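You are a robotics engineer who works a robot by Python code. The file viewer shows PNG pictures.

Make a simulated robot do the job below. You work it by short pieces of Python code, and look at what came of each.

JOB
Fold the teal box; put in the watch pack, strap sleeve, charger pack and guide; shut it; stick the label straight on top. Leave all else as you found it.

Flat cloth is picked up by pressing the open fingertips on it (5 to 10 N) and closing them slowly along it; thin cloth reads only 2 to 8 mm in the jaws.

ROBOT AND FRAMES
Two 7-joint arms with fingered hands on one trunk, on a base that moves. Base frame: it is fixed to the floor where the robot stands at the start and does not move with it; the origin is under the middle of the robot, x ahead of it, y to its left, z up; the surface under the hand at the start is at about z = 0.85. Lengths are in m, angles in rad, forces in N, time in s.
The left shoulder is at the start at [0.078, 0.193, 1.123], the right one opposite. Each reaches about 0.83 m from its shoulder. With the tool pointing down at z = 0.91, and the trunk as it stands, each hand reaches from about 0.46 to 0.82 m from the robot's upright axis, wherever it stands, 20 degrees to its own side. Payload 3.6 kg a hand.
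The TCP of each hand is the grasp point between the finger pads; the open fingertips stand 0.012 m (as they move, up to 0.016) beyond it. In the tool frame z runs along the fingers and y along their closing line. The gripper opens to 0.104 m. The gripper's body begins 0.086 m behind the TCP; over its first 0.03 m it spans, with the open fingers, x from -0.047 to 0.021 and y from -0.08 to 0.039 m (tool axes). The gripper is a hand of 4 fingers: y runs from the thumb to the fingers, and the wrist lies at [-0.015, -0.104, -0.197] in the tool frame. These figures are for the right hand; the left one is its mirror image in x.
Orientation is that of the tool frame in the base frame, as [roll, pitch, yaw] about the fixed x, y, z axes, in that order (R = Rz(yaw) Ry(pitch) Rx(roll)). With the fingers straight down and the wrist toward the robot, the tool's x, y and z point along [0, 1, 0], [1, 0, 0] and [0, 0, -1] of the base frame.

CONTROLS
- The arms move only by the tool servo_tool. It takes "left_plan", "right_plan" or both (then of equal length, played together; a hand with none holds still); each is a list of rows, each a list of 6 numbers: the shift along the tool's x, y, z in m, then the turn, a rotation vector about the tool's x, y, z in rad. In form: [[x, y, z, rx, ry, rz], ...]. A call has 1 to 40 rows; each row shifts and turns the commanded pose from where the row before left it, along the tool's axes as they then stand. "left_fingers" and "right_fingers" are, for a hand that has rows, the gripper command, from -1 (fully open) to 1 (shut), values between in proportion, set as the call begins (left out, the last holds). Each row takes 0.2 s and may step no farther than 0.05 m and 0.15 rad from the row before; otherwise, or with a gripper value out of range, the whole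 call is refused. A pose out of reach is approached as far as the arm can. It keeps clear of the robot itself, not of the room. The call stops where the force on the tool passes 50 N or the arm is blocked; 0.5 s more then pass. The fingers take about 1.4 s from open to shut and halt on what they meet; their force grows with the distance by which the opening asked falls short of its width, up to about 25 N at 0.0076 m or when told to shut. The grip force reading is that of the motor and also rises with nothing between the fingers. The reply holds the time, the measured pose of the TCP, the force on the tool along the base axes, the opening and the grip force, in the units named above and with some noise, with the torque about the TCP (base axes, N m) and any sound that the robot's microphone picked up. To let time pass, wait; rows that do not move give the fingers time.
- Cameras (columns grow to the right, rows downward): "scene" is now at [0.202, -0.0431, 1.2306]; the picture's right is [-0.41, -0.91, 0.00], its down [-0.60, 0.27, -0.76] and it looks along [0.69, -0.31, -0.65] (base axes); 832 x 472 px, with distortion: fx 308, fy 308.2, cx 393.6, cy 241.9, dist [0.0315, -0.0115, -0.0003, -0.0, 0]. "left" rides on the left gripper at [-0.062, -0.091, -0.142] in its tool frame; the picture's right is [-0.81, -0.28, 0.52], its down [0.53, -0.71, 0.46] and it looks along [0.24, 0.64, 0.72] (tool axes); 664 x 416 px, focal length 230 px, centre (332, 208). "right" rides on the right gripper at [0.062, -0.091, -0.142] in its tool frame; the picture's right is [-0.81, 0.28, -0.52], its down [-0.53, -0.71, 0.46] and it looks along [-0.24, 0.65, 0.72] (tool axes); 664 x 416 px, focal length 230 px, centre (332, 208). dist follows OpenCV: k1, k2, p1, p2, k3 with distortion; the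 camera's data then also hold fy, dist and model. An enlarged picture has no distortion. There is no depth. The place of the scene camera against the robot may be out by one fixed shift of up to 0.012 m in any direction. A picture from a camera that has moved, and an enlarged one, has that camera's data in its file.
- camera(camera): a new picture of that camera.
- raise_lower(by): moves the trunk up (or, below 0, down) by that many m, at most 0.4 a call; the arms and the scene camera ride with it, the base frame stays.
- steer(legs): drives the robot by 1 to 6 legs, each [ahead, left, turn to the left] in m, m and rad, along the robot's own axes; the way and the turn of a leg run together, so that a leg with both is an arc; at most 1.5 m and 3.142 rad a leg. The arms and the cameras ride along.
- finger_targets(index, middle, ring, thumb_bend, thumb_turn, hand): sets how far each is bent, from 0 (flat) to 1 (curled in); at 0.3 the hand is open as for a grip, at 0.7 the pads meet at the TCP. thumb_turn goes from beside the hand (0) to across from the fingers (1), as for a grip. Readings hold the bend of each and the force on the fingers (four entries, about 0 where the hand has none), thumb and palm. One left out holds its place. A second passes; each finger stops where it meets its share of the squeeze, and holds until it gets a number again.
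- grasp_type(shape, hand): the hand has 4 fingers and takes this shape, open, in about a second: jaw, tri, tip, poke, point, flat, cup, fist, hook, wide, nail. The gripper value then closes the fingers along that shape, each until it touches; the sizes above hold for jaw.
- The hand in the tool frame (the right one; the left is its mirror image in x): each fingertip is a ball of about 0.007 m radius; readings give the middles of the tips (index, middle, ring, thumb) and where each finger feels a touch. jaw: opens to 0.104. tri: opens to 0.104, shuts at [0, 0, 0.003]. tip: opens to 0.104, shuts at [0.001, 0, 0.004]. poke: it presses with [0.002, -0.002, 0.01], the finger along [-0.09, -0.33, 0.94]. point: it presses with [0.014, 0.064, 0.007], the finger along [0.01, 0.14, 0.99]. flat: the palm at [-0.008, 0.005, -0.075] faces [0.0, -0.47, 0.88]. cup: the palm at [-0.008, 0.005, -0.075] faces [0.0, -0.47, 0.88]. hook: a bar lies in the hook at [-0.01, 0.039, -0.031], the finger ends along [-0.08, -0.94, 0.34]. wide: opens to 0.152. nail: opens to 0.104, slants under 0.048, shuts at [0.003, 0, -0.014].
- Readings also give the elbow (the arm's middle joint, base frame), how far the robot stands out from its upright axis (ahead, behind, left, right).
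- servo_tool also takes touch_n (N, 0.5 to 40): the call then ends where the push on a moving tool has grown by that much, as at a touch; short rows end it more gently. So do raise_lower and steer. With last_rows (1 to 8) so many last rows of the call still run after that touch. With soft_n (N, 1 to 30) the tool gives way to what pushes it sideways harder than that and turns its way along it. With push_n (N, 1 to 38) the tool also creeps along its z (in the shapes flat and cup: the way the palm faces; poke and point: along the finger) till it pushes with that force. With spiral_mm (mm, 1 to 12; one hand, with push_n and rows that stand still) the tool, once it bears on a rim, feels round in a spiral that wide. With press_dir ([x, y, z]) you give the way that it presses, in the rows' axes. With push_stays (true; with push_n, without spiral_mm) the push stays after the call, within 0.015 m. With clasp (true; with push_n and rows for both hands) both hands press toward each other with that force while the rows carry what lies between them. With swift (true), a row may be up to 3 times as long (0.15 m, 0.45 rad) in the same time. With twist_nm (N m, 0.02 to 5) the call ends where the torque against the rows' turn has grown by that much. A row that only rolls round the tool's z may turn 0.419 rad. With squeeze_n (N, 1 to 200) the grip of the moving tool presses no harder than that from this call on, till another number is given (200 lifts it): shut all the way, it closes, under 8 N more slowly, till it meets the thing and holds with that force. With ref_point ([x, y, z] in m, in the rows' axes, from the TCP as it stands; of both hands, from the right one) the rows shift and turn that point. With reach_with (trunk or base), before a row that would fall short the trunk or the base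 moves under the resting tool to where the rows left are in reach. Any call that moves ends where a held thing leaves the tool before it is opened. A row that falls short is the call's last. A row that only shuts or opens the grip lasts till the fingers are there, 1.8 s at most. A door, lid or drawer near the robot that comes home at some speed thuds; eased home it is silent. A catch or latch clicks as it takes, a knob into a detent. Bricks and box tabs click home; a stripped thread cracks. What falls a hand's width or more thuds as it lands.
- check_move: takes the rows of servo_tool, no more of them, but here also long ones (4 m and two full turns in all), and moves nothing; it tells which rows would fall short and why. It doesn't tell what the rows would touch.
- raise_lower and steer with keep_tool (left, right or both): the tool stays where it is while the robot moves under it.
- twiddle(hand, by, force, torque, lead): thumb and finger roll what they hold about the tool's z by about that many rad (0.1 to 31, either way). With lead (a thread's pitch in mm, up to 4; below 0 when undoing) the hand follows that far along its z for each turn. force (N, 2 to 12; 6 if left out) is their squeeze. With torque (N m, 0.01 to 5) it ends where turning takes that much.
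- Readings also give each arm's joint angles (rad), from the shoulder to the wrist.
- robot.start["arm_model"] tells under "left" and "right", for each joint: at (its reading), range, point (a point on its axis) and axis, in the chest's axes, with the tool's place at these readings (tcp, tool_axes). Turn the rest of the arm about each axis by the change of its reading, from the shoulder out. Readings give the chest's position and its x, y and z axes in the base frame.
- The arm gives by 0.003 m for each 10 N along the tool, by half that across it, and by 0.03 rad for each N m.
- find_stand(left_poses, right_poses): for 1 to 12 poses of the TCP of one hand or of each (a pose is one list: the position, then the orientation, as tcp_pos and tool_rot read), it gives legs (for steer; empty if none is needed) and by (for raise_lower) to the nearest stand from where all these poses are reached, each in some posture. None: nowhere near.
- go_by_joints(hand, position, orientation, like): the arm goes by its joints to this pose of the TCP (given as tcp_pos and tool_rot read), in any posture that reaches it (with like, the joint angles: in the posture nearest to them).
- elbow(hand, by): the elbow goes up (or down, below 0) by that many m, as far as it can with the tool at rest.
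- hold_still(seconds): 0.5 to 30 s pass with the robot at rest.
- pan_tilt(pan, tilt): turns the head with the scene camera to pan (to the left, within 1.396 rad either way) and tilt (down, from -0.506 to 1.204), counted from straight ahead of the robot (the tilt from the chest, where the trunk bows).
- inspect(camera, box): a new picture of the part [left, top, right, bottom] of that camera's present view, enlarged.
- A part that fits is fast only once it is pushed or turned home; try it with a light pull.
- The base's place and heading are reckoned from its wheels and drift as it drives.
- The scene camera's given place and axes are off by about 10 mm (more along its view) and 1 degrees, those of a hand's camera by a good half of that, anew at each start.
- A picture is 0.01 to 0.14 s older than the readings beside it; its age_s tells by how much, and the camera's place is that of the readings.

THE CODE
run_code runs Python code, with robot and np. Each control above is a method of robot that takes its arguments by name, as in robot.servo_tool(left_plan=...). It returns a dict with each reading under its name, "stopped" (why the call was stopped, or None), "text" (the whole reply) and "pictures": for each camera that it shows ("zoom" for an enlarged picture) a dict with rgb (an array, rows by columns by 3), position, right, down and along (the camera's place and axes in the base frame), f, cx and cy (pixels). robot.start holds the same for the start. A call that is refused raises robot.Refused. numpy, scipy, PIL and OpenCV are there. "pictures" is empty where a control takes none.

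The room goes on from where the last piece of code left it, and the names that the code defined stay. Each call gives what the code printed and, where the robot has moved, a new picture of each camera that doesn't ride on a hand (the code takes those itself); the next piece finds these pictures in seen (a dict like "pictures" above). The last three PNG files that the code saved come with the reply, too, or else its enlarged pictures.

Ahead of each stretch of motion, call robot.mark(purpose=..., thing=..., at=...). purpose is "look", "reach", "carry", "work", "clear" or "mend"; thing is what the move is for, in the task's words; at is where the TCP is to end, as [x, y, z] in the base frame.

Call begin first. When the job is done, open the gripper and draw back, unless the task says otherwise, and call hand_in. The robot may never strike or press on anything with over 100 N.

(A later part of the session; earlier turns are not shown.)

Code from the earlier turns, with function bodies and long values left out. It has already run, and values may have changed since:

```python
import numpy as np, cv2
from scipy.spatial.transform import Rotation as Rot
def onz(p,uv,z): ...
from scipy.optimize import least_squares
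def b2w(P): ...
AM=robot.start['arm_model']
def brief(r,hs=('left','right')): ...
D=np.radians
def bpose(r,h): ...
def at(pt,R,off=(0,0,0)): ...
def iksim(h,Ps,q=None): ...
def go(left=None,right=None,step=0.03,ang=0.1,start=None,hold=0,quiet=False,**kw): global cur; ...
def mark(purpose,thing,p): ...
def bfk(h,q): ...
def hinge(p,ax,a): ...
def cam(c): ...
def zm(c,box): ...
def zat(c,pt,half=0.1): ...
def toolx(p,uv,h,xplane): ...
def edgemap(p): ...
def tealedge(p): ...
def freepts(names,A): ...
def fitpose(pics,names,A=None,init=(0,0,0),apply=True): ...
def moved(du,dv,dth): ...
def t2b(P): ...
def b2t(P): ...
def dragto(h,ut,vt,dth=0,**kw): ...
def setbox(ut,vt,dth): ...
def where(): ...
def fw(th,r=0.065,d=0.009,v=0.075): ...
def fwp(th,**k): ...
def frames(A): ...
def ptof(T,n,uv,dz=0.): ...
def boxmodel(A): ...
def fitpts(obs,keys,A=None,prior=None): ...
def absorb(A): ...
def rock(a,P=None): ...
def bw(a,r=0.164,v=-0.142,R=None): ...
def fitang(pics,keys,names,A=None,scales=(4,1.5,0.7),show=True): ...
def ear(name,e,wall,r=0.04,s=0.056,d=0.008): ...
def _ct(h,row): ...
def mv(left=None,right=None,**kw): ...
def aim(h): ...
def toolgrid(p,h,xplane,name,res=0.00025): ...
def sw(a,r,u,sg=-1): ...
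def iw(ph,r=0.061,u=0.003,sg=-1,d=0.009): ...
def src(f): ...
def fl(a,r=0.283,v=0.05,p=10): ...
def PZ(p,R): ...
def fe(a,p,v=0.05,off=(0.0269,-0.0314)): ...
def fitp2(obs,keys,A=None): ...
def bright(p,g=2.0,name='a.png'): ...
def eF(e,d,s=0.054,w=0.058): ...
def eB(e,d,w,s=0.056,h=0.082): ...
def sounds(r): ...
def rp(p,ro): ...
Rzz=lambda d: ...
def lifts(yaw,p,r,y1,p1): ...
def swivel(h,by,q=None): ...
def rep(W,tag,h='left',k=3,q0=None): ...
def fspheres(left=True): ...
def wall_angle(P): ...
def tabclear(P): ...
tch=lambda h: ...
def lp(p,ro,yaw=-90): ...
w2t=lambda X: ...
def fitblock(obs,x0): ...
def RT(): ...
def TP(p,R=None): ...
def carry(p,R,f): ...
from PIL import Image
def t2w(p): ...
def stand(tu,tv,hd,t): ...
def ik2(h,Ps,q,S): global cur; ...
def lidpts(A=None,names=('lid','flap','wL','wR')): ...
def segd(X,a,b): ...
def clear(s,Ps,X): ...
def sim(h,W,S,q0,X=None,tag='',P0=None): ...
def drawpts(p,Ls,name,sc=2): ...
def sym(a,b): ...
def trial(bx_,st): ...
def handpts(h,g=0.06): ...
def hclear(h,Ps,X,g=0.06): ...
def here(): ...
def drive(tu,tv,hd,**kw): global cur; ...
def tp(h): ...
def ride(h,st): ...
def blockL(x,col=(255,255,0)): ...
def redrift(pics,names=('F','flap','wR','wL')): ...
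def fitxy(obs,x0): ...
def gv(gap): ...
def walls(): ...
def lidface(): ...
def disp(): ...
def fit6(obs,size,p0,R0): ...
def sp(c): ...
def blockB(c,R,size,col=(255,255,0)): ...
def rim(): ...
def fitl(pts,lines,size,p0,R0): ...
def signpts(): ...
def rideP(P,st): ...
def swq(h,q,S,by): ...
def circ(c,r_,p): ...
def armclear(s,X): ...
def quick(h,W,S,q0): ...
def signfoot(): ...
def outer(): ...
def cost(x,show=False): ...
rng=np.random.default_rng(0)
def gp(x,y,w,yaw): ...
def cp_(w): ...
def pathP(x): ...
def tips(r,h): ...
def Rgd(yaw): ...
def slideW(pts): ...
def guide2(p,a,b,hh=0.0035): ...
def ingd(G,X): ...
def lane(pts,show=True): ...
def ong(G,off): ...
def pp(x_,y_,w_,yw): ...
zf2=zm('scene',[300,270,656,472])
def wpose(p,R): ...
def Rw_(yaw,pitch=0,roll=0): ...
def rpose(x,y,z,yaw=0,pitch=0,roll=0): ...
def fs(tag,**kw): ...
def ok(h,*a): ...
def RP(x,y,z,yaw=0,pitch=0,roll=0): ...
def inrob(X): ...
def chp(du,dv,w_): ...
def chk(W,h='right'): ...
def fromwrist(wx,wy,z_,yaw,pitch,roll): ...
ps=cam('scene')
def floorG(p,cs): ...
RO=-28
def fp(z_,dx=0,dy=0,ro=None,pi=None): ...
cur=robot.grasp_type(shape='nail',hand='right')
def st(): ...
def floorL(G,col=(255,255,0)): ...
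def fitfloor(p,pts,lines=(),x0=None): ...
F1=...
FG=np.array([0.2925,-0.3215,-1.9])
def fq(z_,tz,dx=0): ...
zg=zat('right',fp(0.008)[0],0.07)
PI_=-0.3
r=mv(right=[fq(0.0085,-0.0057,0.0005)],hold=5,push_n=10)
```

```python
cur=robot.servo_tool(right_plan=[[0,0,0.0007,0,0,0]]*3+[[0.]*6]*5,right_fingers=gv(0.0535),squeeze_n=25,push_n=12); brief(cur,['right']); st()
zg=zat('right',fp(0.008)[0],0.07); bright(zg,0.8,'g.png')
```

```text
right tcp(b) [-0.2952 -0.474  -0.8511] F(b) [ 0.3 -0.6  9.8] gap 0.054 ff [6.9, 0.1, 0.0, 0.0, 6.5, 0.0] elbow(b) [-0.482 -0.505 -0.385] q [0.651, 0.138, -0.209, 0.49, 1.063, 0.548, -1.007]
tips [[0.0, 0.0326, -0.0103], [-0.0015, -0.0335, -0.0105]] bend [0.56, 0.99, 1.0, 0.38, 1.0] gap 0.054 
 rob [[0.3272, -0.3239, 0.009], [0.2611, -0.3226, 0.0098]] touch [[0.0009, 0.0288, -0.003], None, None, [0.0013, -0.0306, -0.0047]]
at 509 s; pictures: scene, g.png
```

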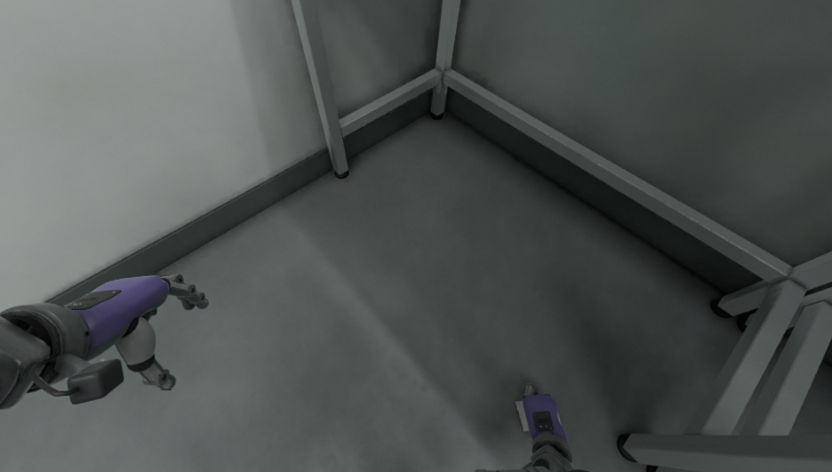

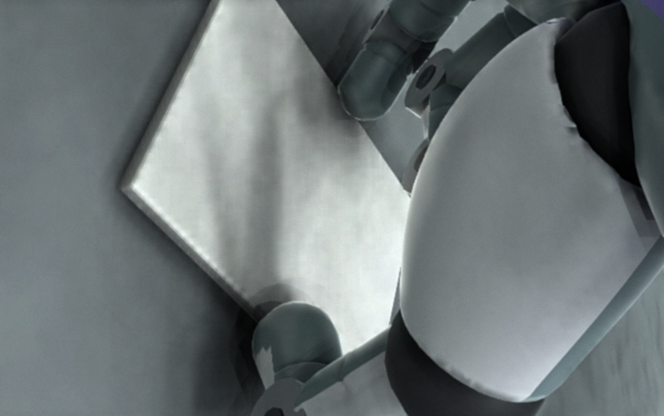

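```python
cur=robot.servo_tool(right_plan=[[0,0,0.0004,0,0,0]]*3+[[0.]*6]*4,right_fingers=gv(0.0495),squeeze_n=25,push_n=12); brief(cur,['right']); st(); print(cur['right_grip_force'])
zg=zat('right',fp(0.008)[0],0.07); bright(zg,0.8,'g.png'); ZG0=zg
```

```text
right tcp(b) [-0.2954 -0.474  -0.8519] F(b) [-0.3  0.2 12.7] gap 0.0533 ff [10.2, 0.1, 0.0, 0.0, 7.4, 0.0] elbow(b) [-0.479 -0.501 -0.388] q [0.665, 0.138, -0.222, 0.461, 1.052, 0.559, -0.981]
tips [[-0.0002, 0.0319, -0.0099], [-0.0013, -0.0342, -0.0111]] bend [0.57, 0.96, 0.98, 0.38, 1.0] gap 0.0533 
 rob [[0.3264, -0.3242, 0.008], [0.2603, -0.322, 0.0094]] touch [[0.0018, 0.0304, -0.0042], None, None, [0.0, -0.0296, -0.0045]]
4.5
at 511 s; pictures: scene, g.png
```

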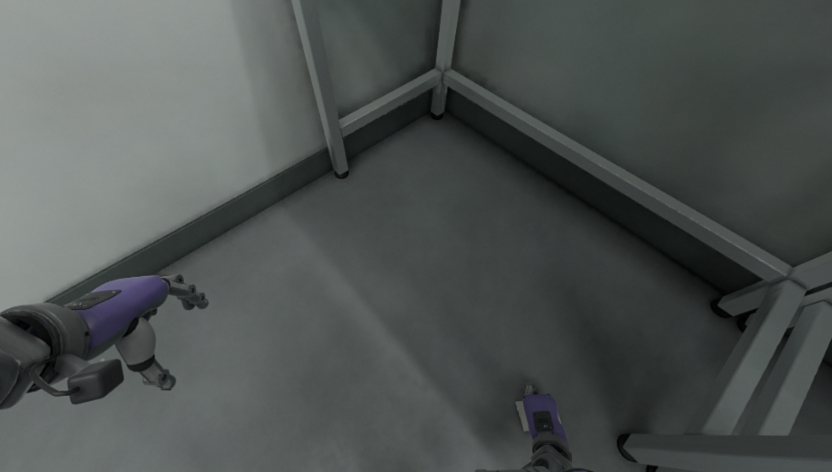

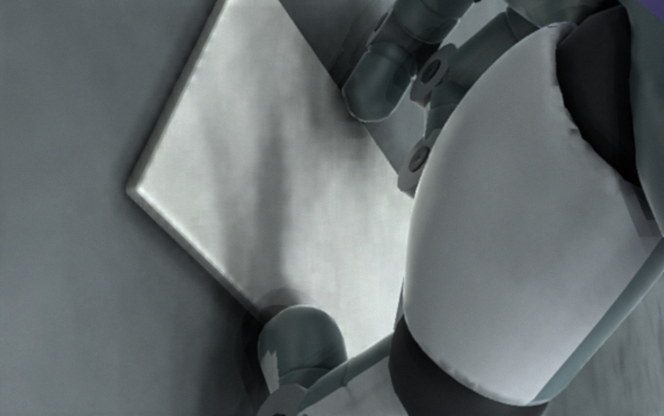

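```python
cur=robot.servo_tool(right_plan=[[0,0,0.0004,0,0,0]]*3+[[0.]*6]*5,right_fingers=1,squeeze_n=18,push_n=14); brief(cur,['right']); st(); print(cur['right_grip_force'])
zg=zat('right',fp(0.008)[0],0.07); bright(zg,0.8,'g.png')
```

```text
right tcp(b) [-0.2955 -0.4741 -0.8521] F(b) [-1.5  0.3 14. ] gap 0.0529 ff [10.9, 0.1, 0.0, 0.0, 8.1, 0.0] elbow(b) [-0.477 -0.499 -0.386] q [0.667, 0.138, -0.225, 0.454, 1.051, 0.56, -0.974]
tips [[-0.0004, 0.0326, -0.0106], [-0.0013, -0.0342, -0.0111]] bend [0.57, 0.96, 0.98, 0.38, 1.0] gap 0.0529 
 rob [[0.3269, -0.3241, 0.0086], [0.2602, -0.322, 0.0091]] touch [[0.0, 0.03, -0.0038], None, None, [0.0008, -0.0303, -0.0054]]
5.1
at 513 s; pictures: scene, g.png
```

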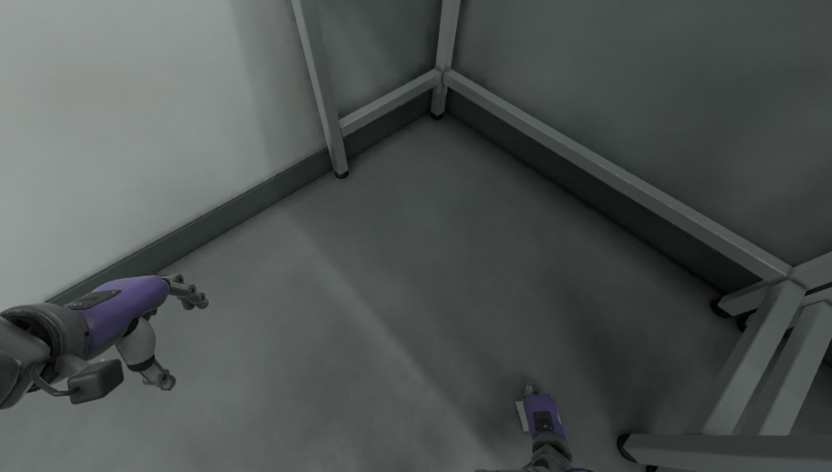

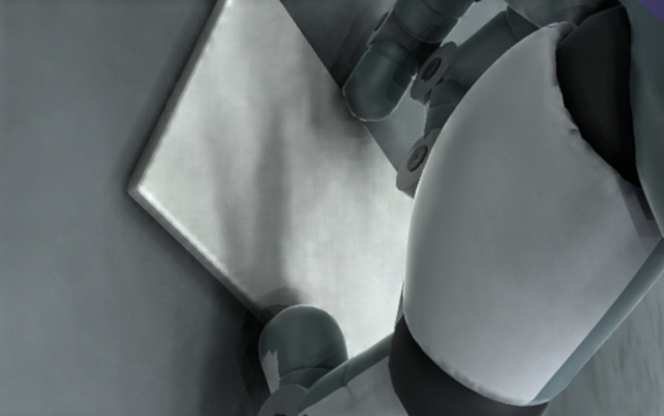

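```python
a=aim('right'); m=bpose(cur,'right'); print(np.round(a[0]-m[0],4))
r=mv(right=[(a[0]+[0,0,0.007],a[1]),(a[0]+[0,0,0.014],a[1])],step=0.0018,squeeze_n=10,hold=2); st(); print(cur['right_grip_force'],sounds(r))
zg=zat('right',fp(0.012)[0],0.08); drawpts(zg,floorL(FG),'g.png',1)
```

```text
[-0.0004 -0.0009 -0.0015]
STOPPED: stopped in row 10 (right hand): the held thing left the tool; the commanded pose is now the measured one
right tcp(b) [-0.2963 -0.4753 -0.8404] F(b) [-0.1  1.  -0.4] gap 0.0256 ff [0.0, 0.0, 0.0, 0.0, 0.0, 0.0] elbow(b) [-0.5   -0.522 -0.383] q [0.559, 0.133, -0.115, 0.674, 1.117, 0.473, -1.159]
tips [[0.0035, 0.0166, -0.0142], [0.0017, -0.0236, -0.0154]] bend [0.72, 0.93, 0.95, 0.5, 1.0] gap 0.0256 
 rob [[0.3098, -0.3187, 0.0215], [0.2696, -0.3181, 0.0234]] touch None
[]
0.1 None
at 515 s; pictures: scene, g.png
```

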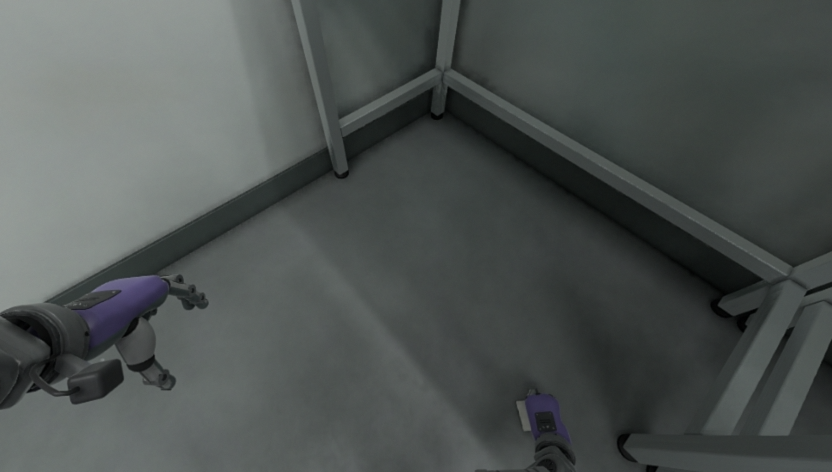

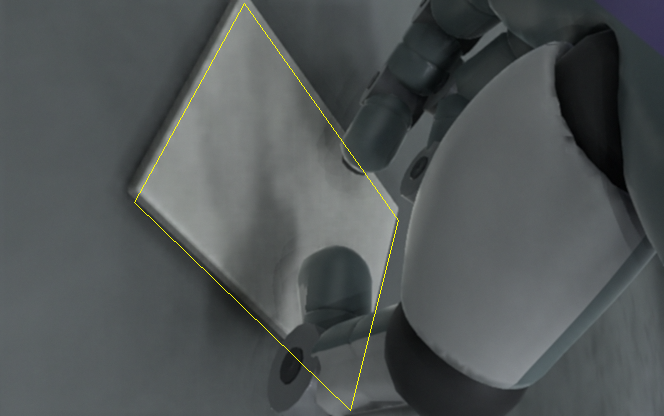

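```python
W=[RP(0.30,-0.32,0.035,-1.9,-3,-20),RP(0.32,-0.305,0.045,-1.9,-9,-3)]; print(chk(W)); mark('mend','guide',W[-1][0]); r=go(right=W,squeeze_n=4)
if not r['stopped']:
    cur=robot.finger_targets(index=0.78,middle=0.78,ring=0.78,thumb_bend=0.18,thumb_turn=1,hand='right'); print(cur['right_fingertips'],cur['right_bend'],cur['right_shape'])
zg=zat('right',bpose(cur,'right')[0]+[0,0,-0.005],0.11); bright(zg,0.8,'g.png')
```

```text
every row is in reach
right tcp(b) [-0.2916 -0.4384 -0.8054] F(b) [-0.4  0.  -0.7] gap 0.0 ff [0.0, 0.0, 0.1, 0.1, 0.0, 0.0] elbow(b) [-0.369 -0.603 -0.327] q [0.74, 0.71, -1.073, 1.138, 2.499, 0.41, -1.333]
[[0.0031, 0.0025, -0.0133], [-0.009, -0.0047, -0.0509], [-0.0246, -0.0058, -0.0573], [0.0035, -0.0181, -0.0073]] [0.77, 0.95, 0.96, 0.5, 1.0] fingers
at 520 s; pictures: scene, g.png
```

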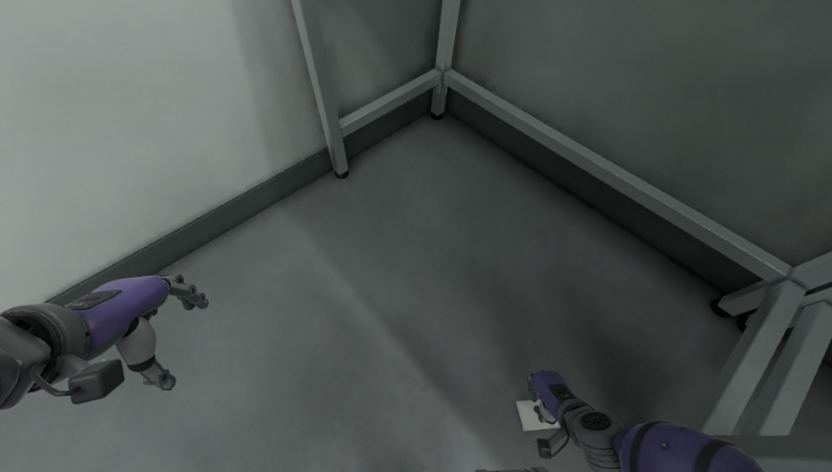

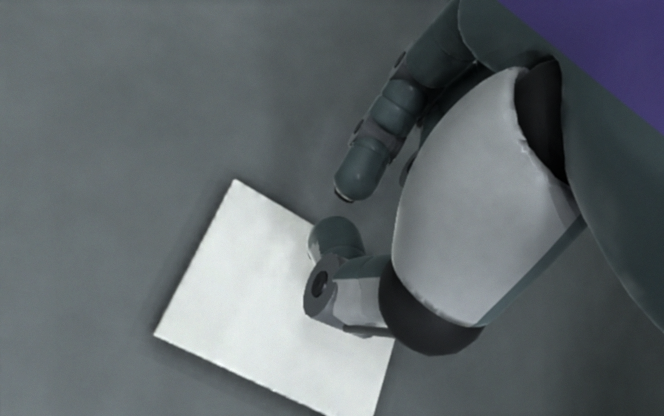

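```python
cur=robot.finger_targets(thumb_bend=0.2,hand='right'); print(cur['time_s'],cur['right_fingertips'],cur['right_bend']); print(cur['text'].split('time_s')[0])
```

```text
521.0 [[0.0046, 0.0, -0.0126], [-0.009, -0.0049, -0.0465], [-0.0252, -0.0059, -0.051], [0.004, -0.0313, -0.0009]] [0.77, 0.92, 0.92, 0.48, 1.0]
at 521 s; pictures: scene
```

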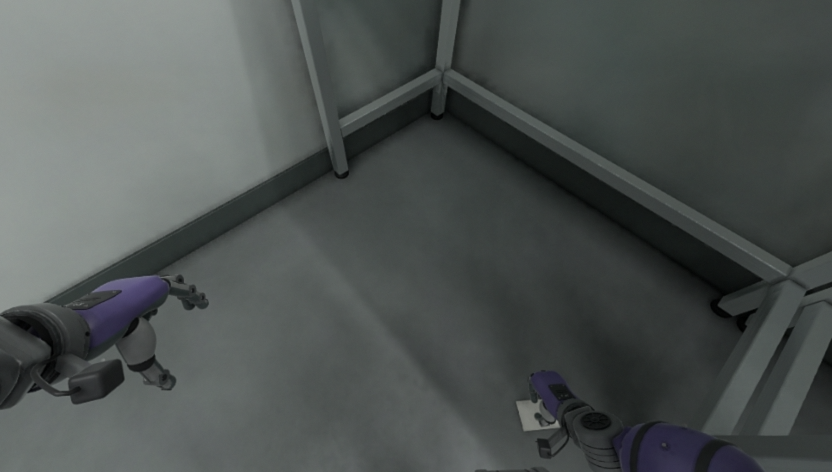

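```python
cur=robot.servo_tool(right_plan=[[0.]*6]*5,squeeze_n=10); print(cur['time_s'],cur['right_fingertips'],cur['right_bend'],cur['right_shape'])
zg=zat('right',bpose(cur,'right')[0]+[0,0,-0.02],0.12); bright(zg,0.8,'g.png')
for pi_ in(-12,-8,-4): print(pi_,chk([RP(0.33,-0.316,0.015,-1.9,pi_,-3),RP(0.33,-0.316,-0.008,-1.9,pi_,-3)])[:150])
```

```text
522.5 [[0.0054, -0.0101, -0.0117], [-0.0085, -0.0077, -0.0367], [-0.0248, -0.0105, -0.0424], [0.0016, -0.0635, 0.0004]] [0.79, 0.88, 0.88, 0.25, 1.0] fingers
-12 every row is in reach
-8 every row is in reach
-4 every row is in reach
at 522 s; pictures: scene, g.png
```

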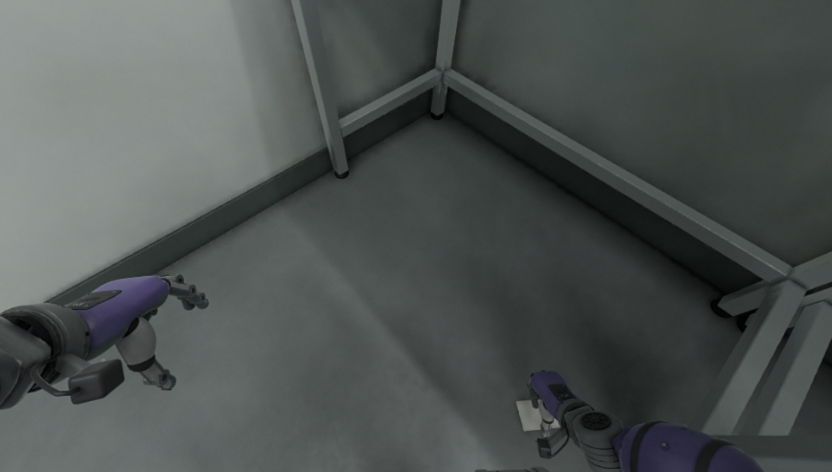

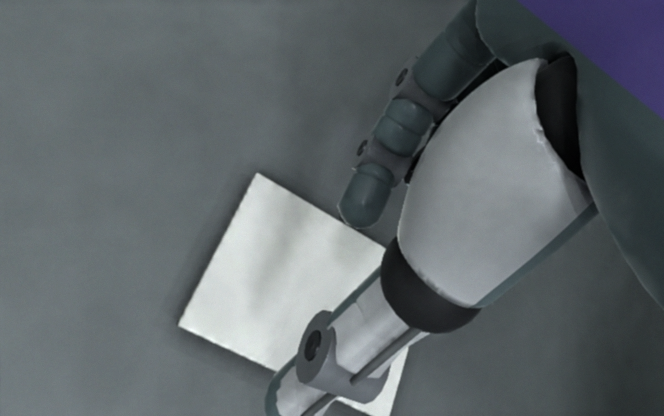

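```python
cur=robot.finger_targets(middle=0.78,ring=0.78,hand='right'); print(cur['time_s'],cur['right_fingertips'],cur['right_bend'])
zg=zat('right',bpose(cur,'right')[0]+[0,0,-0.01],0.12); bright(zg,0.8,'g.png'); zf=zat('scene',bpose(cur,'right')[0],0.09); bright(zf,0.8,'f.png')
```

```text
523.8 [[0.0051, -0.0101, -0.0108], [-0.0085, -0.0101, -0.0301], [-0.0252, -0.0105, -0.0351], [0.001, -0.067, -0.0018]] [0.78, 0.85, 0.85, 0.13, 0.99]
at 524 s; pictures: scene, g.png, f.png
```

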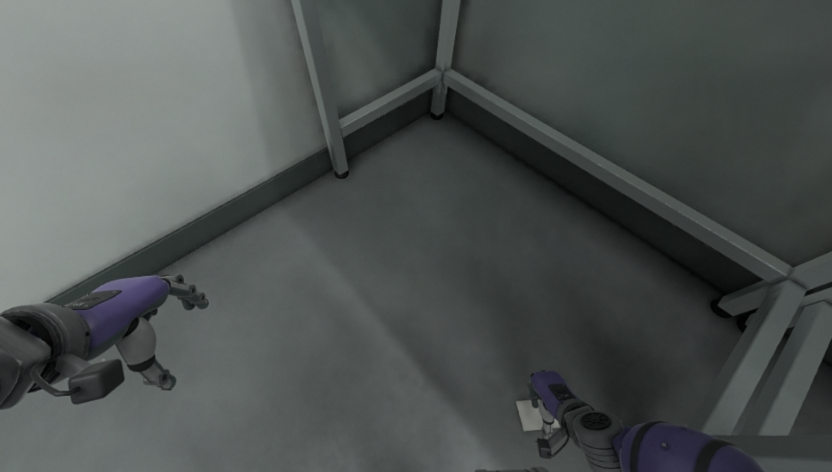

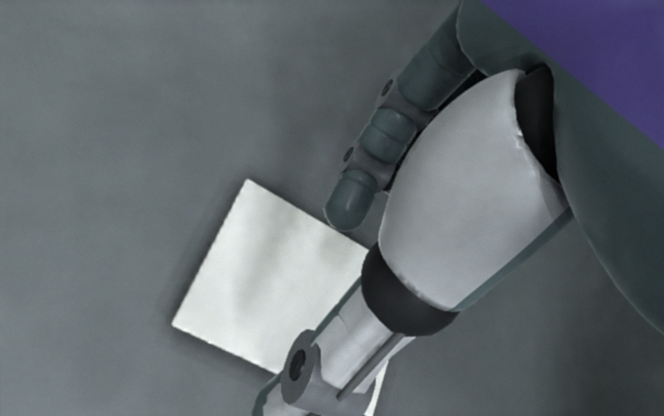

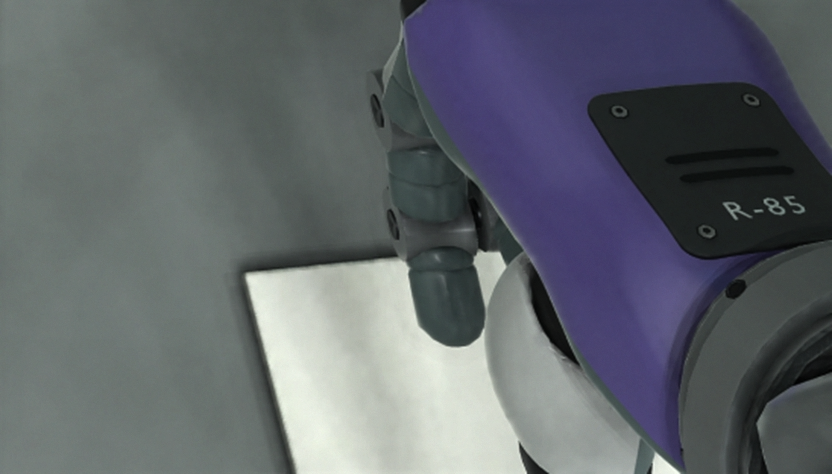

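```python
zf=zm('scene',[590,400,718,472]); bright(zf,0.6,'f.png'); pr=cam('right'); bright(pr,0.7,'r.png'); pl=cam('left'); bright(pl,0.7,'l.png')
print(np.round(inrob(cur['right_elbow']),3))
```

```text
[ 0.152 -0.376  0.518]
at 524 s; pictures: f.png, r.png, l.png
```

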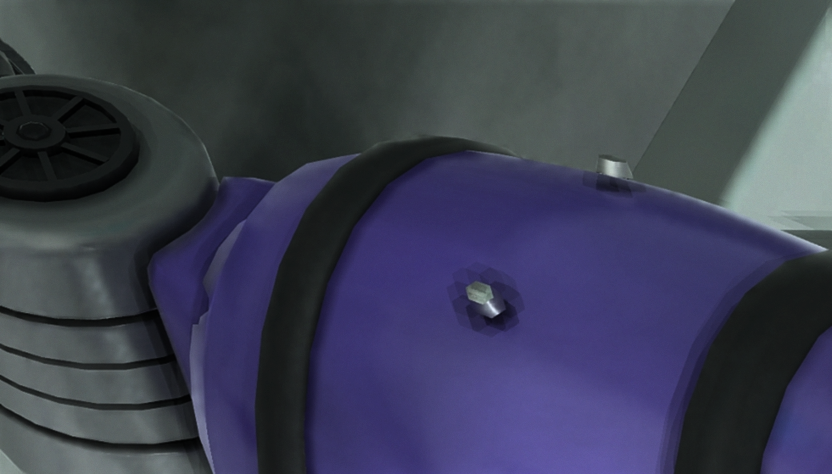

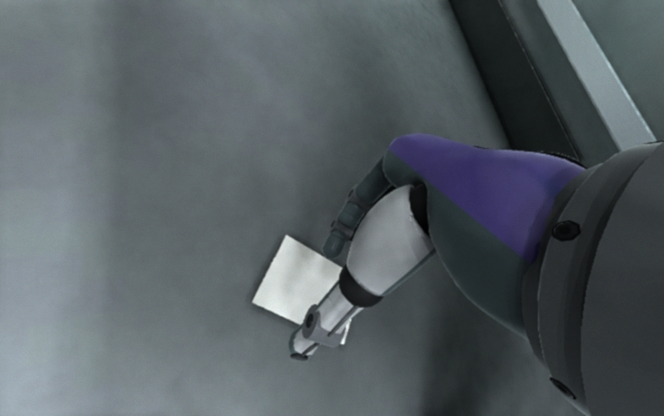

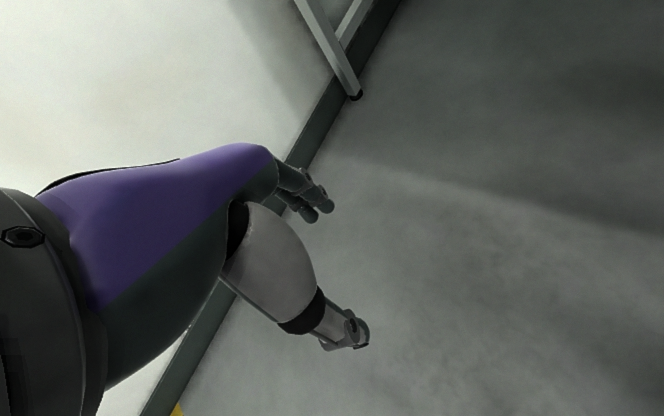

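```python
im=np.asarray(ps['rgb']).astype(np.uint8)[400:472,590:718]; Image.fromarray((255*(im/255.)**0.6).astype(np.uint8)).resize((1024,576),Image.BICUBIC).save('f.png')
print(np.round(inrob(ps['position']),3), np.round(inrob(cam('scene')['position']),3))
im=np.asarray(zf2['rgb']).astype(np.uint8)[180:260,540:680]; Image.fromarray((255*(im/255.)**0.6).astype(np.uint8)).resize((980,560),Image.BICUBIC).save('f2.png')
```

```text
[0.295 0.007 0.836] [0.295 0.007 0.837]
at 524 s; pictures: f.png, f2.png
```

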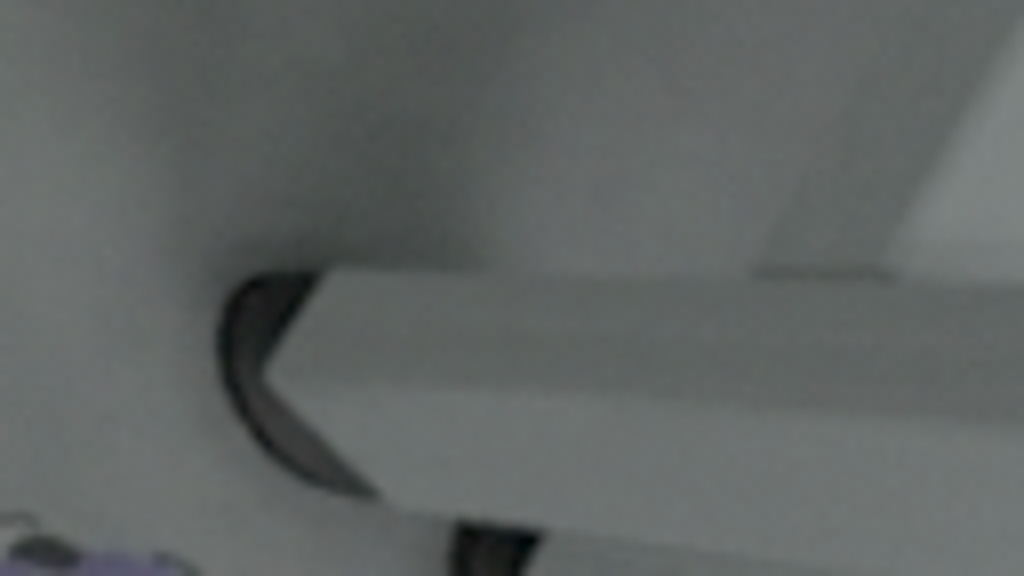

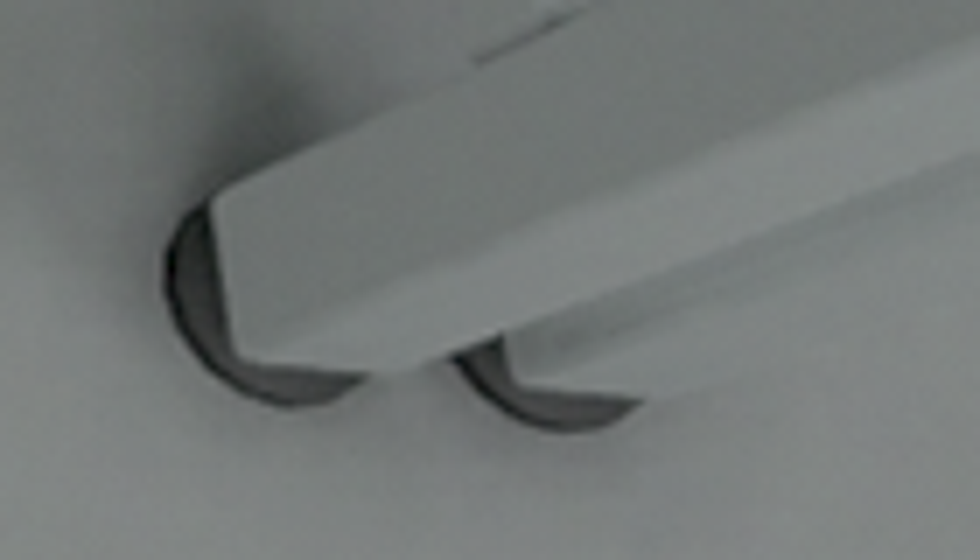

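```python
Pd=np.array([inrob(onz(ps,(590+a/8-0.44,400+b/8-0.44),0.0))[:2] for a,b in((218,350),(228,295),(255,272),(230,410),(275,460),(320,490))])+[0.007,0.003]
s_=least_squares(lambda x:np.linalg.norm(Pd-x[:2],axis=1)-x[2],[0.22,-0.49,0.03]); print(np.round(s_.x,4),np.round(s_.fun,4))
print('corner',np.round(inrob(onz(ps,(622.3,446.4),0.015))+[0.007,0.003,0],4),'knee',np.round(inrob(onz(ps,(510,469),0.38)),3))
zg=zat('right',RP(0.29,-0.32,0.0)[0],0.12); bright(zg,0.8,'g.png')
FT=np.array([-0.003,0.017,0.004])
def fpose(x,y,z_,yaw,pitch,roll=-2,off=None):
    p,R=RP(x,y,z_,yaw,pitch,roll); return at(p,R,FT if off is None else off)
for dy in(0,-0.04,-0.07):
    W=[RP(0.26,-0.32+dy,0.07,30,-20,0),fpose(0.228,-0.27+dy,0.05,88,-50),fpose(0.228,-0.265+dy,0.007,88,-52),fpose(0.228,-0.365+dy,0.007,88,-52),fpose(0.228,-0.41+dy,0.08,88,-55)]
    print(dy,chk(W)[:330])
```

```text
[ 0.2142 -0.4954  0.0263] [-0.0007 -0.0001  0.0002  0.001  -0.0004 -0.    ]
corner [ 0.2186 -0.4721  0.015 ] knee [ 0.241 -0.12   0.38 ]
0 right hand would fall short: row 8, 9, 10, 11, 12, 13 (row 8: joint 3, 5 at its end (1 is at the shoulder); short by 0.007 m and 0.14 rad; another posture of the arm reaches the last pose; with reach_with the robot looks for a place from which the rows are in reach)
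-0.04 right hand would fall short: row 9, 10, 11, 12, 13 (row 9: joint 3, 5 at its end (1 is at the shoulder); short by 0.006 m and 0.105 rad; another posture of the arm reaches the last pose; with reach_with the robot looks for a place from which the rows are in reach)
-0.07 right hand would fall short: row 9, 10, 11, 12, 13 (row 9: joint 3, 5 at its end (1 is at the shoulder); short by 0.005 m and 0.087 rad; another posture of the arm reaches the last pose; with reach_with the robot looks for a place from which the rows are in reach)
at 524 s; pictures: scene, g.png
```

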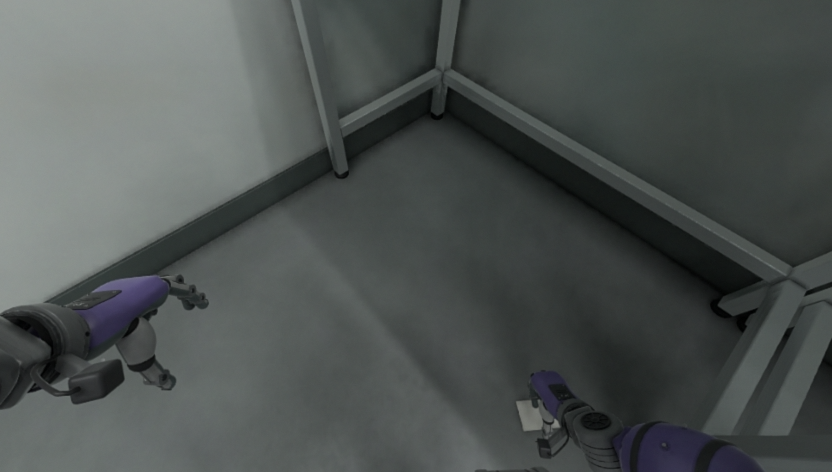

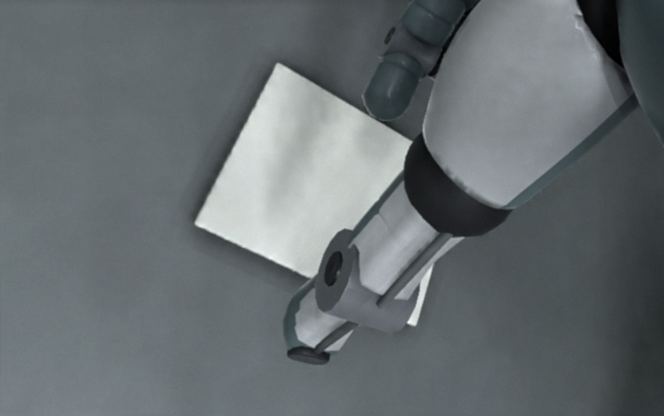

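```python
F2=fitfloor(zg,[((1,1),(278,63)),((-1,1),(195,225)),((-1,-1),(416,325))],[((1,1),(1,-1),(410,140))]); FG=F2[:3]
def sols(P,n=150,h='right'):
    rg=np.array(AM[h]['range']); out=[]
    for i in range(n):
        q0=rng.uniform(rg[:,0],rg[:,1]); q0[:4]=[rng.uniform(0,0.8),rng.uniform(0,0.6),rng.uniform(-1.5,0.8),0.8]
        a=iksim(h,[P]*3,q0)[-1]
        if a[2]<5e-4: out.append((a[0],inrob(b2w(a[1][3])),inrob(b2w(a[1][5]))))
    return out
P=fpose(0.214,-0.31,0.007,88,-52); S_=sols(P); S_.sort(key=lambda a:(np.sign(a[0][5]),a[0][2]))
for a in S_[::6]: print(np.round(a[0],2),np.round(a[1],3),np.round(a[2],3))
```

```text
[ 0.2965 -0.3214 -0.7175 -0.0005] [-0.1  0.1  0.  -0.2  0.2  0.   0.1 -0. ]
[ 1.34  0.35 -2.57  1.03  0.35 -0.63  0.63] [ 0.288 -0.284  0.502] [ 0.221 -0.226  0.227]
[ 1.06  0.54 -1.83  1.03  0.18 -0.72  0.09] [ 0.219 -0.328  0.498] [ 0.221 -0.226  0.227]
[ 1.01  0.55 -1.72  1.03  0.15 -0.73  0.02] [ 0.208 -0.33   0.497] [ 0.221 -0.226  0.227]
[ 0.83  0.55 -1.33  1.03  0.05 -0.75 -0.22] [ 0.168 -0.328  0.493] [ 0.221 -0.226  0.227]
[ 0.74  0.52 -1.14  1.03 -0.   -0.75 -0.35] [ 0.148 -0.322  0.49 ] [ 0.221 -0.226  0.227]
[ 0.68  0.49 -1.01  1.03 -0.03 -0.75 -0.44] [ 0.136 -0.317  0.488] [ 0.221 -0.226  0.227]
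[ 0.57  0.4  -0.71  1.03 -0.12 -0.73 -0.66] [ 0.108 -0.296  0.484] [ 0.221 -0.226  0.227]
[ 0.52  0.34 -0.54  1.03 -0.17 -0.72 -0.79] [ 0.095 -0.28   0.482] [ 0.221 -0.226  0.227]
[ 0.49  0.28 -0.4   1.03 -0.22 -0.71 -0.9 ] [ 0.085 -0.265  0.48 ] [ 0.221 -0.226  0.227]
[ 0.45  0.14 -0.12  1.03 -0.3  -0.67 -1.13] [ 0.074 -0.23   0.476] [ 0.221 -0.226  0.227]
[ 0.45  0.1  -0.05  1.03 -0.31 -0.66 -1.19] [ 0.073 -0.221  0.475] [ 0.221 -0.226  0.227]
[ 0.47 -0.08  0.29  1.03 -0.39 -0.59 -1.51] [ 0.078 -0.174  0.473] [ 0.221 -0.226  0.227]
[ 0.58 -0.28  0.75  1.03 -0.43 -0.49 -1.96] [ 0.109 -0.123  0.473] [ 0.221 -0.226  0.227]
[ 1.28  0.43 -2.37  1.03 -2.83  0.66 -2.67] [ 0.272 -0.301  0.502] [ 0.221 -0.226  0.227]
[ 0.45  0.17 -0.18  1.03  2.86  0.68  2.06] [ 0.076 -0.238  0.477] [ 0.221 -0.226  0.227]
[0.45 0.03 0.08 1.03 2.79 0.63 1.82] [ 0.073 -0.202  0.474] [ 0.221 -0.226  0.227]
[ 0.57 -0.26  0.7   1.03  2.71  0.5   1.23] [ 0.104 -0.128  0.473] [ 0.221 -0.226  0.227]
[ 0.78 -0.4   1.23  1.03  2.78  0.39  0.66] [ 0.157 -0.094  0.476] [ 0.221 -0.227  0.227]
[ 1.31 -0.26  2.45  1.03 -2.86  0.36 -1.08] [ 0.285 -0.129  0.492] [ 0.221 -0.226  0.227]
at 524 s; pictures: none, as the robot has not moved
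```

```python
OF=np.array([-0.0025,0.0585,0.0035])
def rk(x,y,z_): return fpose(x,y,z_,0,-9,-3,OF)
W=[rk(0.341,-0.321,0.035),rk(0.339,-0.321,0.012)]; WK=[rk(0.325,-0.3215,0.009),rk(0.2505,-0.338,0.009)]
print(chk(W+WK)[:300]); s=sim('right',W+WK,cur,cur['right_joint angles'],tag='rake',P0=aim('right')); print(np.round([inrob(b2w(a[1][3])) for a in s],3))
```

```text
every row is in reach
rake err 0.0001 elbow tv [-0.779 -0.746] minw -0.341 wrist tv max -0.637 q4 [0.93 1.16] q6 [0.29 0.39] clear [0.675 0.777 0.888] 
   qend [ 0.47  0.64 -0.91  0.93  1.59  0.38 -0.58] elbow [-0.285 -0.779 -0.331]
[[ 0.14  -0.379  0.525]
 [ 0.128 -0.383  0.529]
 [ 0.127 -0.357  0.511]
 [ 0.118 -0.354  0.51 ]
 [ 0.105 -0.355  0.514]
 [ 0.095 -0.356  0.517]
 [ 0.087 -0.358  0.52 ]]
at 524 s; pictures: scene
```

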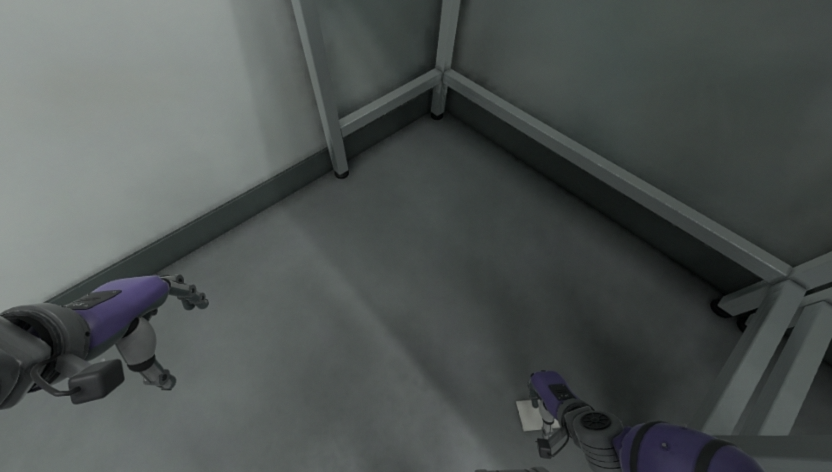

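```python
mark('mend','guide',WK[-1][0]); cur=robot.grasp_type(shape='tri',hand='right'); print(cur['right_fingertips'])
r=go(right=W,step=0.02); 
if not r['stopped']: r=mv(right=[rk(0.339,-0.321,0.009)],hold=3,push_n=5)
print(cur['right_fingertips'],np.round(inrob(tips(cur,'right')),4).tolist(),tch('right'))
zg=zat('right',RP(0.30,-0.32,0.0)[0],0.1); drawpts(zg,floorL(FG),'g.png',1)
```

```text
[[0.0074, 0.0563, 0.0028], [-0.0089, 0.0563, 0.0047], [-0.0254, -0.0072, -0.0533], [0.0018, -0.0595, 0.0015]]
right tcp(b) [-0.3108 -0.4777 -0.8284] F(b) [-0.3 -0.9 -0.5] gap 0.1027 ff [0.1, 0.1, 0.0, 0.1, 0.0, 0.1] elbow(b) [-0.402 -0.605 -0.34 ] q [0.637, 0.63, -0.927, 0.972, 2.08, 0.29, -1.065]
right tcp(b) [-0.3098 -0.4749 -0.8302] F(b) [-0.2 -1.4  3.2] gap 0.1027 ff [0.0, 4.1, 0.0, 0.0, 0.0, 0.0] elbow(b) [-0.408 -0.603 -0.344] q [0.632, 0.609, -0.899, 0.942, 1.969, 0.272, -0.984]
[[0.0078, 0.056, 0.0043], [-0.0093, 0.0598, 0.0032], [-0.0254, -0.0071, -0.0552], [0.0018, -0.0595, 0.0015]] [[0.3376, -0.3111, 0.0079], [0.3416, -0.3281, 0.0093], [0.2841, -0.3413, 0.0776], [0.2238, -0.3169, 0.028]] [None, [-0.0047, 0.0614, 0.0107], None, None]
at 527 s; pictures: scene, g.png
```

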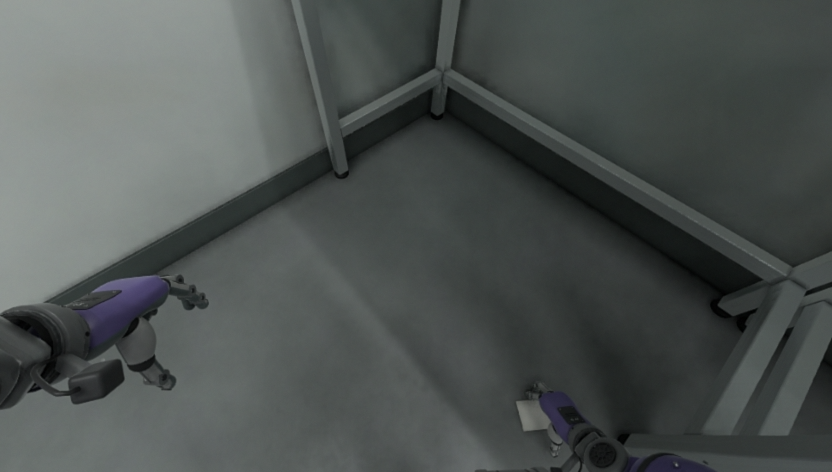

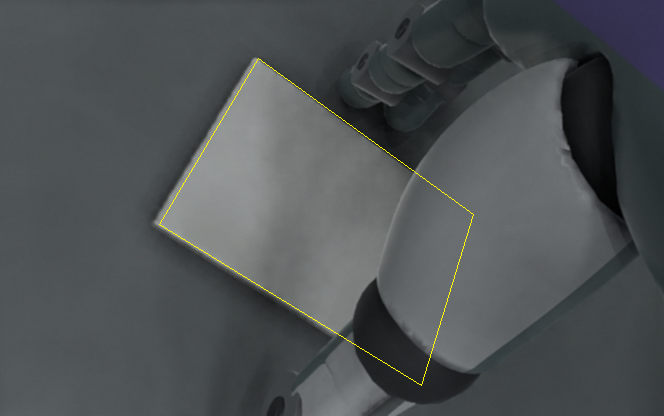

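```python
a=aim('right'); z0=(b2w(a[0]+a[1]@OF))[2]; print(z0)
r=mv(right=[rk(0.329,-0.3215,z0),rk(0.29,-0.329,z0-0.0005)],step=0.008,push_n=5)
print(np.round(inrob(tips(cur,'right'))[:2],4).tolist(),tch('right'))
zg=zat('right',RP(0.255,-0.325,0.0)[0],0.1); bright(zg,0.8,'g.png')
```

```text
0.006160694041244641
right tcp(b) [-0.3429 -0.5131 -0.8306] F(b) [ 1.  -0.4  2.6] gap 0.1025 ff [0.0, 3.2, 0.0, 0.0, 0.1, 0.0] elbow(b) [-0.425 -0.621 -0.337] q [0.532, 0.623, -0.88, 0.962, 1.798, 0.321, -0.819]
[[0.2875, -0.319, 0.0069], [0.2883, -0.3354, 0.0078]] [None, [-0.006, 0.0591, 0.0125], None, None]
at 529 s; pictures: scene, g.png
```

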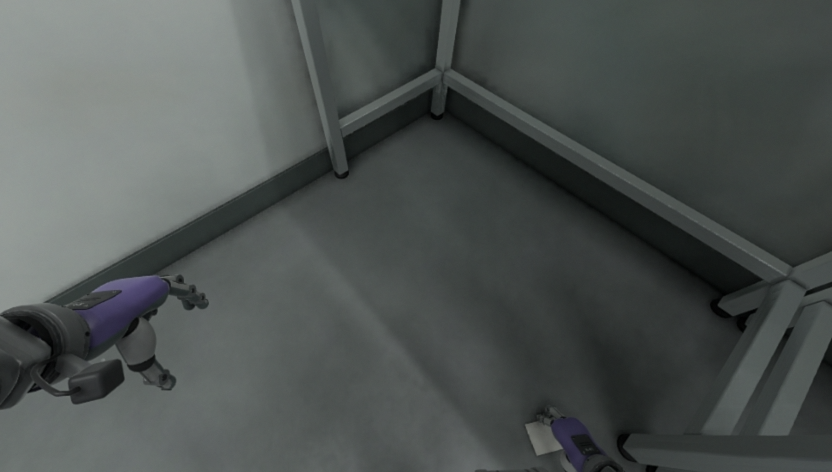

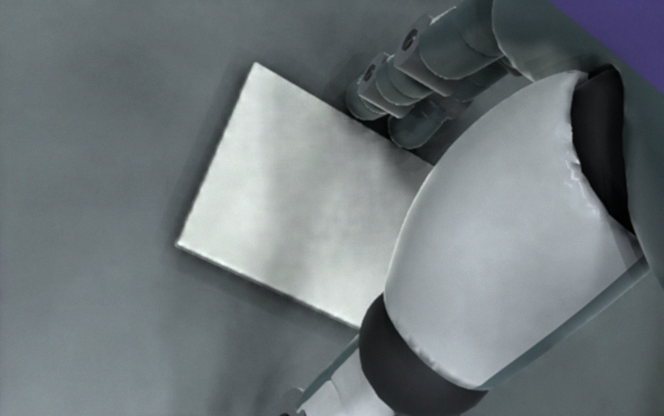

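```python
FG=np.array([0.253,-0.327,3]); F2=fitfloor(zg,[((1,1),(256,62)),((-1,1),(176,242))],[((1,1),(1,-1),(430,162)),((-1,1),(-1,-1),(355,326))]); FG=F2[:3]
DISC=np.array([0.2142,-0.4954]); n_=np.array([np.cos(D(FG[2])),np.sin(D(FG[2]))]); print('to go',(FG[:2]-DISC)@n_)
```

```text
[ 0.2532 -0.3286  5.602   0.0032] [-0.1 -0.5  0.3  0.2  0.5 -0.2  0.3]
to go 0.055120950145733434
at 529 s; pictures: none, as the robot has not moved
```

```python
a=aim('right'); m=inrob(b2w(a[0]+a[1]@OF)); print(np.round(m,4))
r=mv(right=[fpose(m[0]-0.053,m[1]-0.008,m[2]-0.0005,-1,-9,-3,OF)],step=0.009,push_n=5)
zg=zat('right',RP(0.2,-0.335,0.0)[0],0.1); bright(zg,0.8,'g.png')
```

```text
[ 0.2906 -0.3286  0.0076]
right tcp(b) [-0.3798 -0.5547 -0.8309] F(b) [ 0.6 -0.2  0.5] gap 0.1025 ff [0.0, 0.1, 0.0, 0.0, 0.0, 0.0] elbow(b) [-0.436 -0.637 -0.332] q [0.459, 0.632, -0.922, 0.93, 1.606, 0.398, -0.585]
at 531 s; pictures: scene, g.png
```

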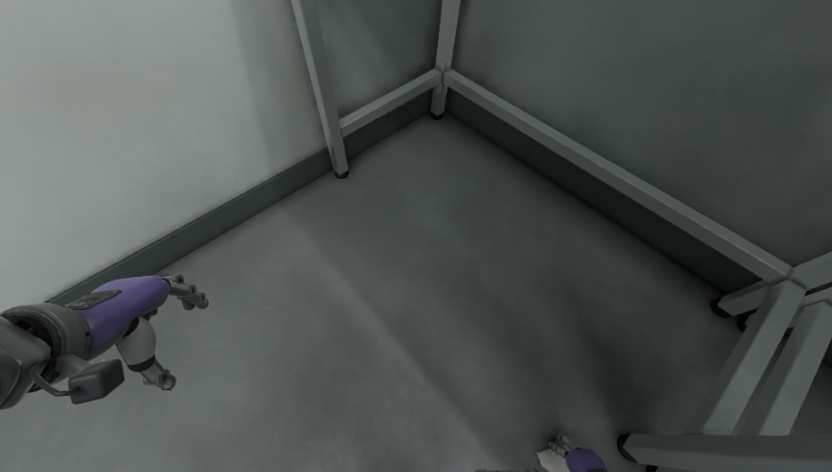

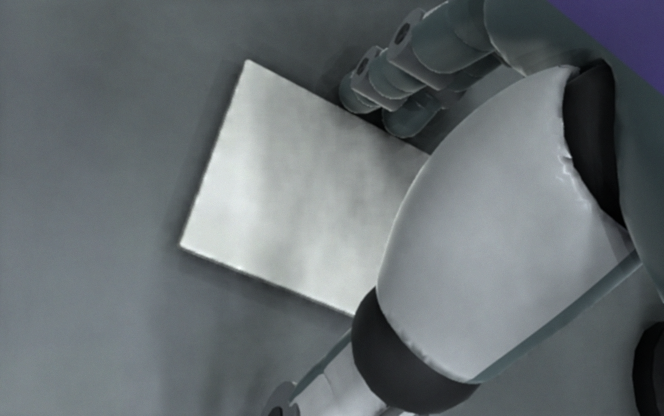

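```python
FG=np.array([0.2,-0.335,8]); F2=fitfloor(zg,[((1,1),(247,60)),((-1,1),(180,245))],[((1,1),(1,-1),(426,153)),((-1,1),(-1,-1),(351,316))]); FG=F2[:3]
n_=np.array([np.cos(D(FG[2])),np.sin(D(FG[2]))]); print('to go',(FG[:2]-DISC)@n_)
pr=cam('right'); bx,by,bh=cur['robot x, y, heading']; Rz_=Rot.from_euler('z',bh).as_matrix()
def discL(z_): return ([np.array([bx,by,0])+Rz_@[DISC[0]+0.0263*np.cos(t),DISC[1]+0.0263*np.sin(t),z_] for t in np.linspace(0,6.29,30)],(255,255,0))
zd=zat('right',RP(DISC[0],DISC[1],0.01)[0],0.09); bright(zd,0.6,'d.png'); drawpts(zd,[discL(0)],'d2.png',1)
```

```text
[ 0.2008 -0.3376  7.879   0.0012] [ 0.1 -0.2 -0.1  0.3  0.3 -0.4  0.1]
to go 0.008386937613798122
at 531 s; pictures: d.png, d2.png
```

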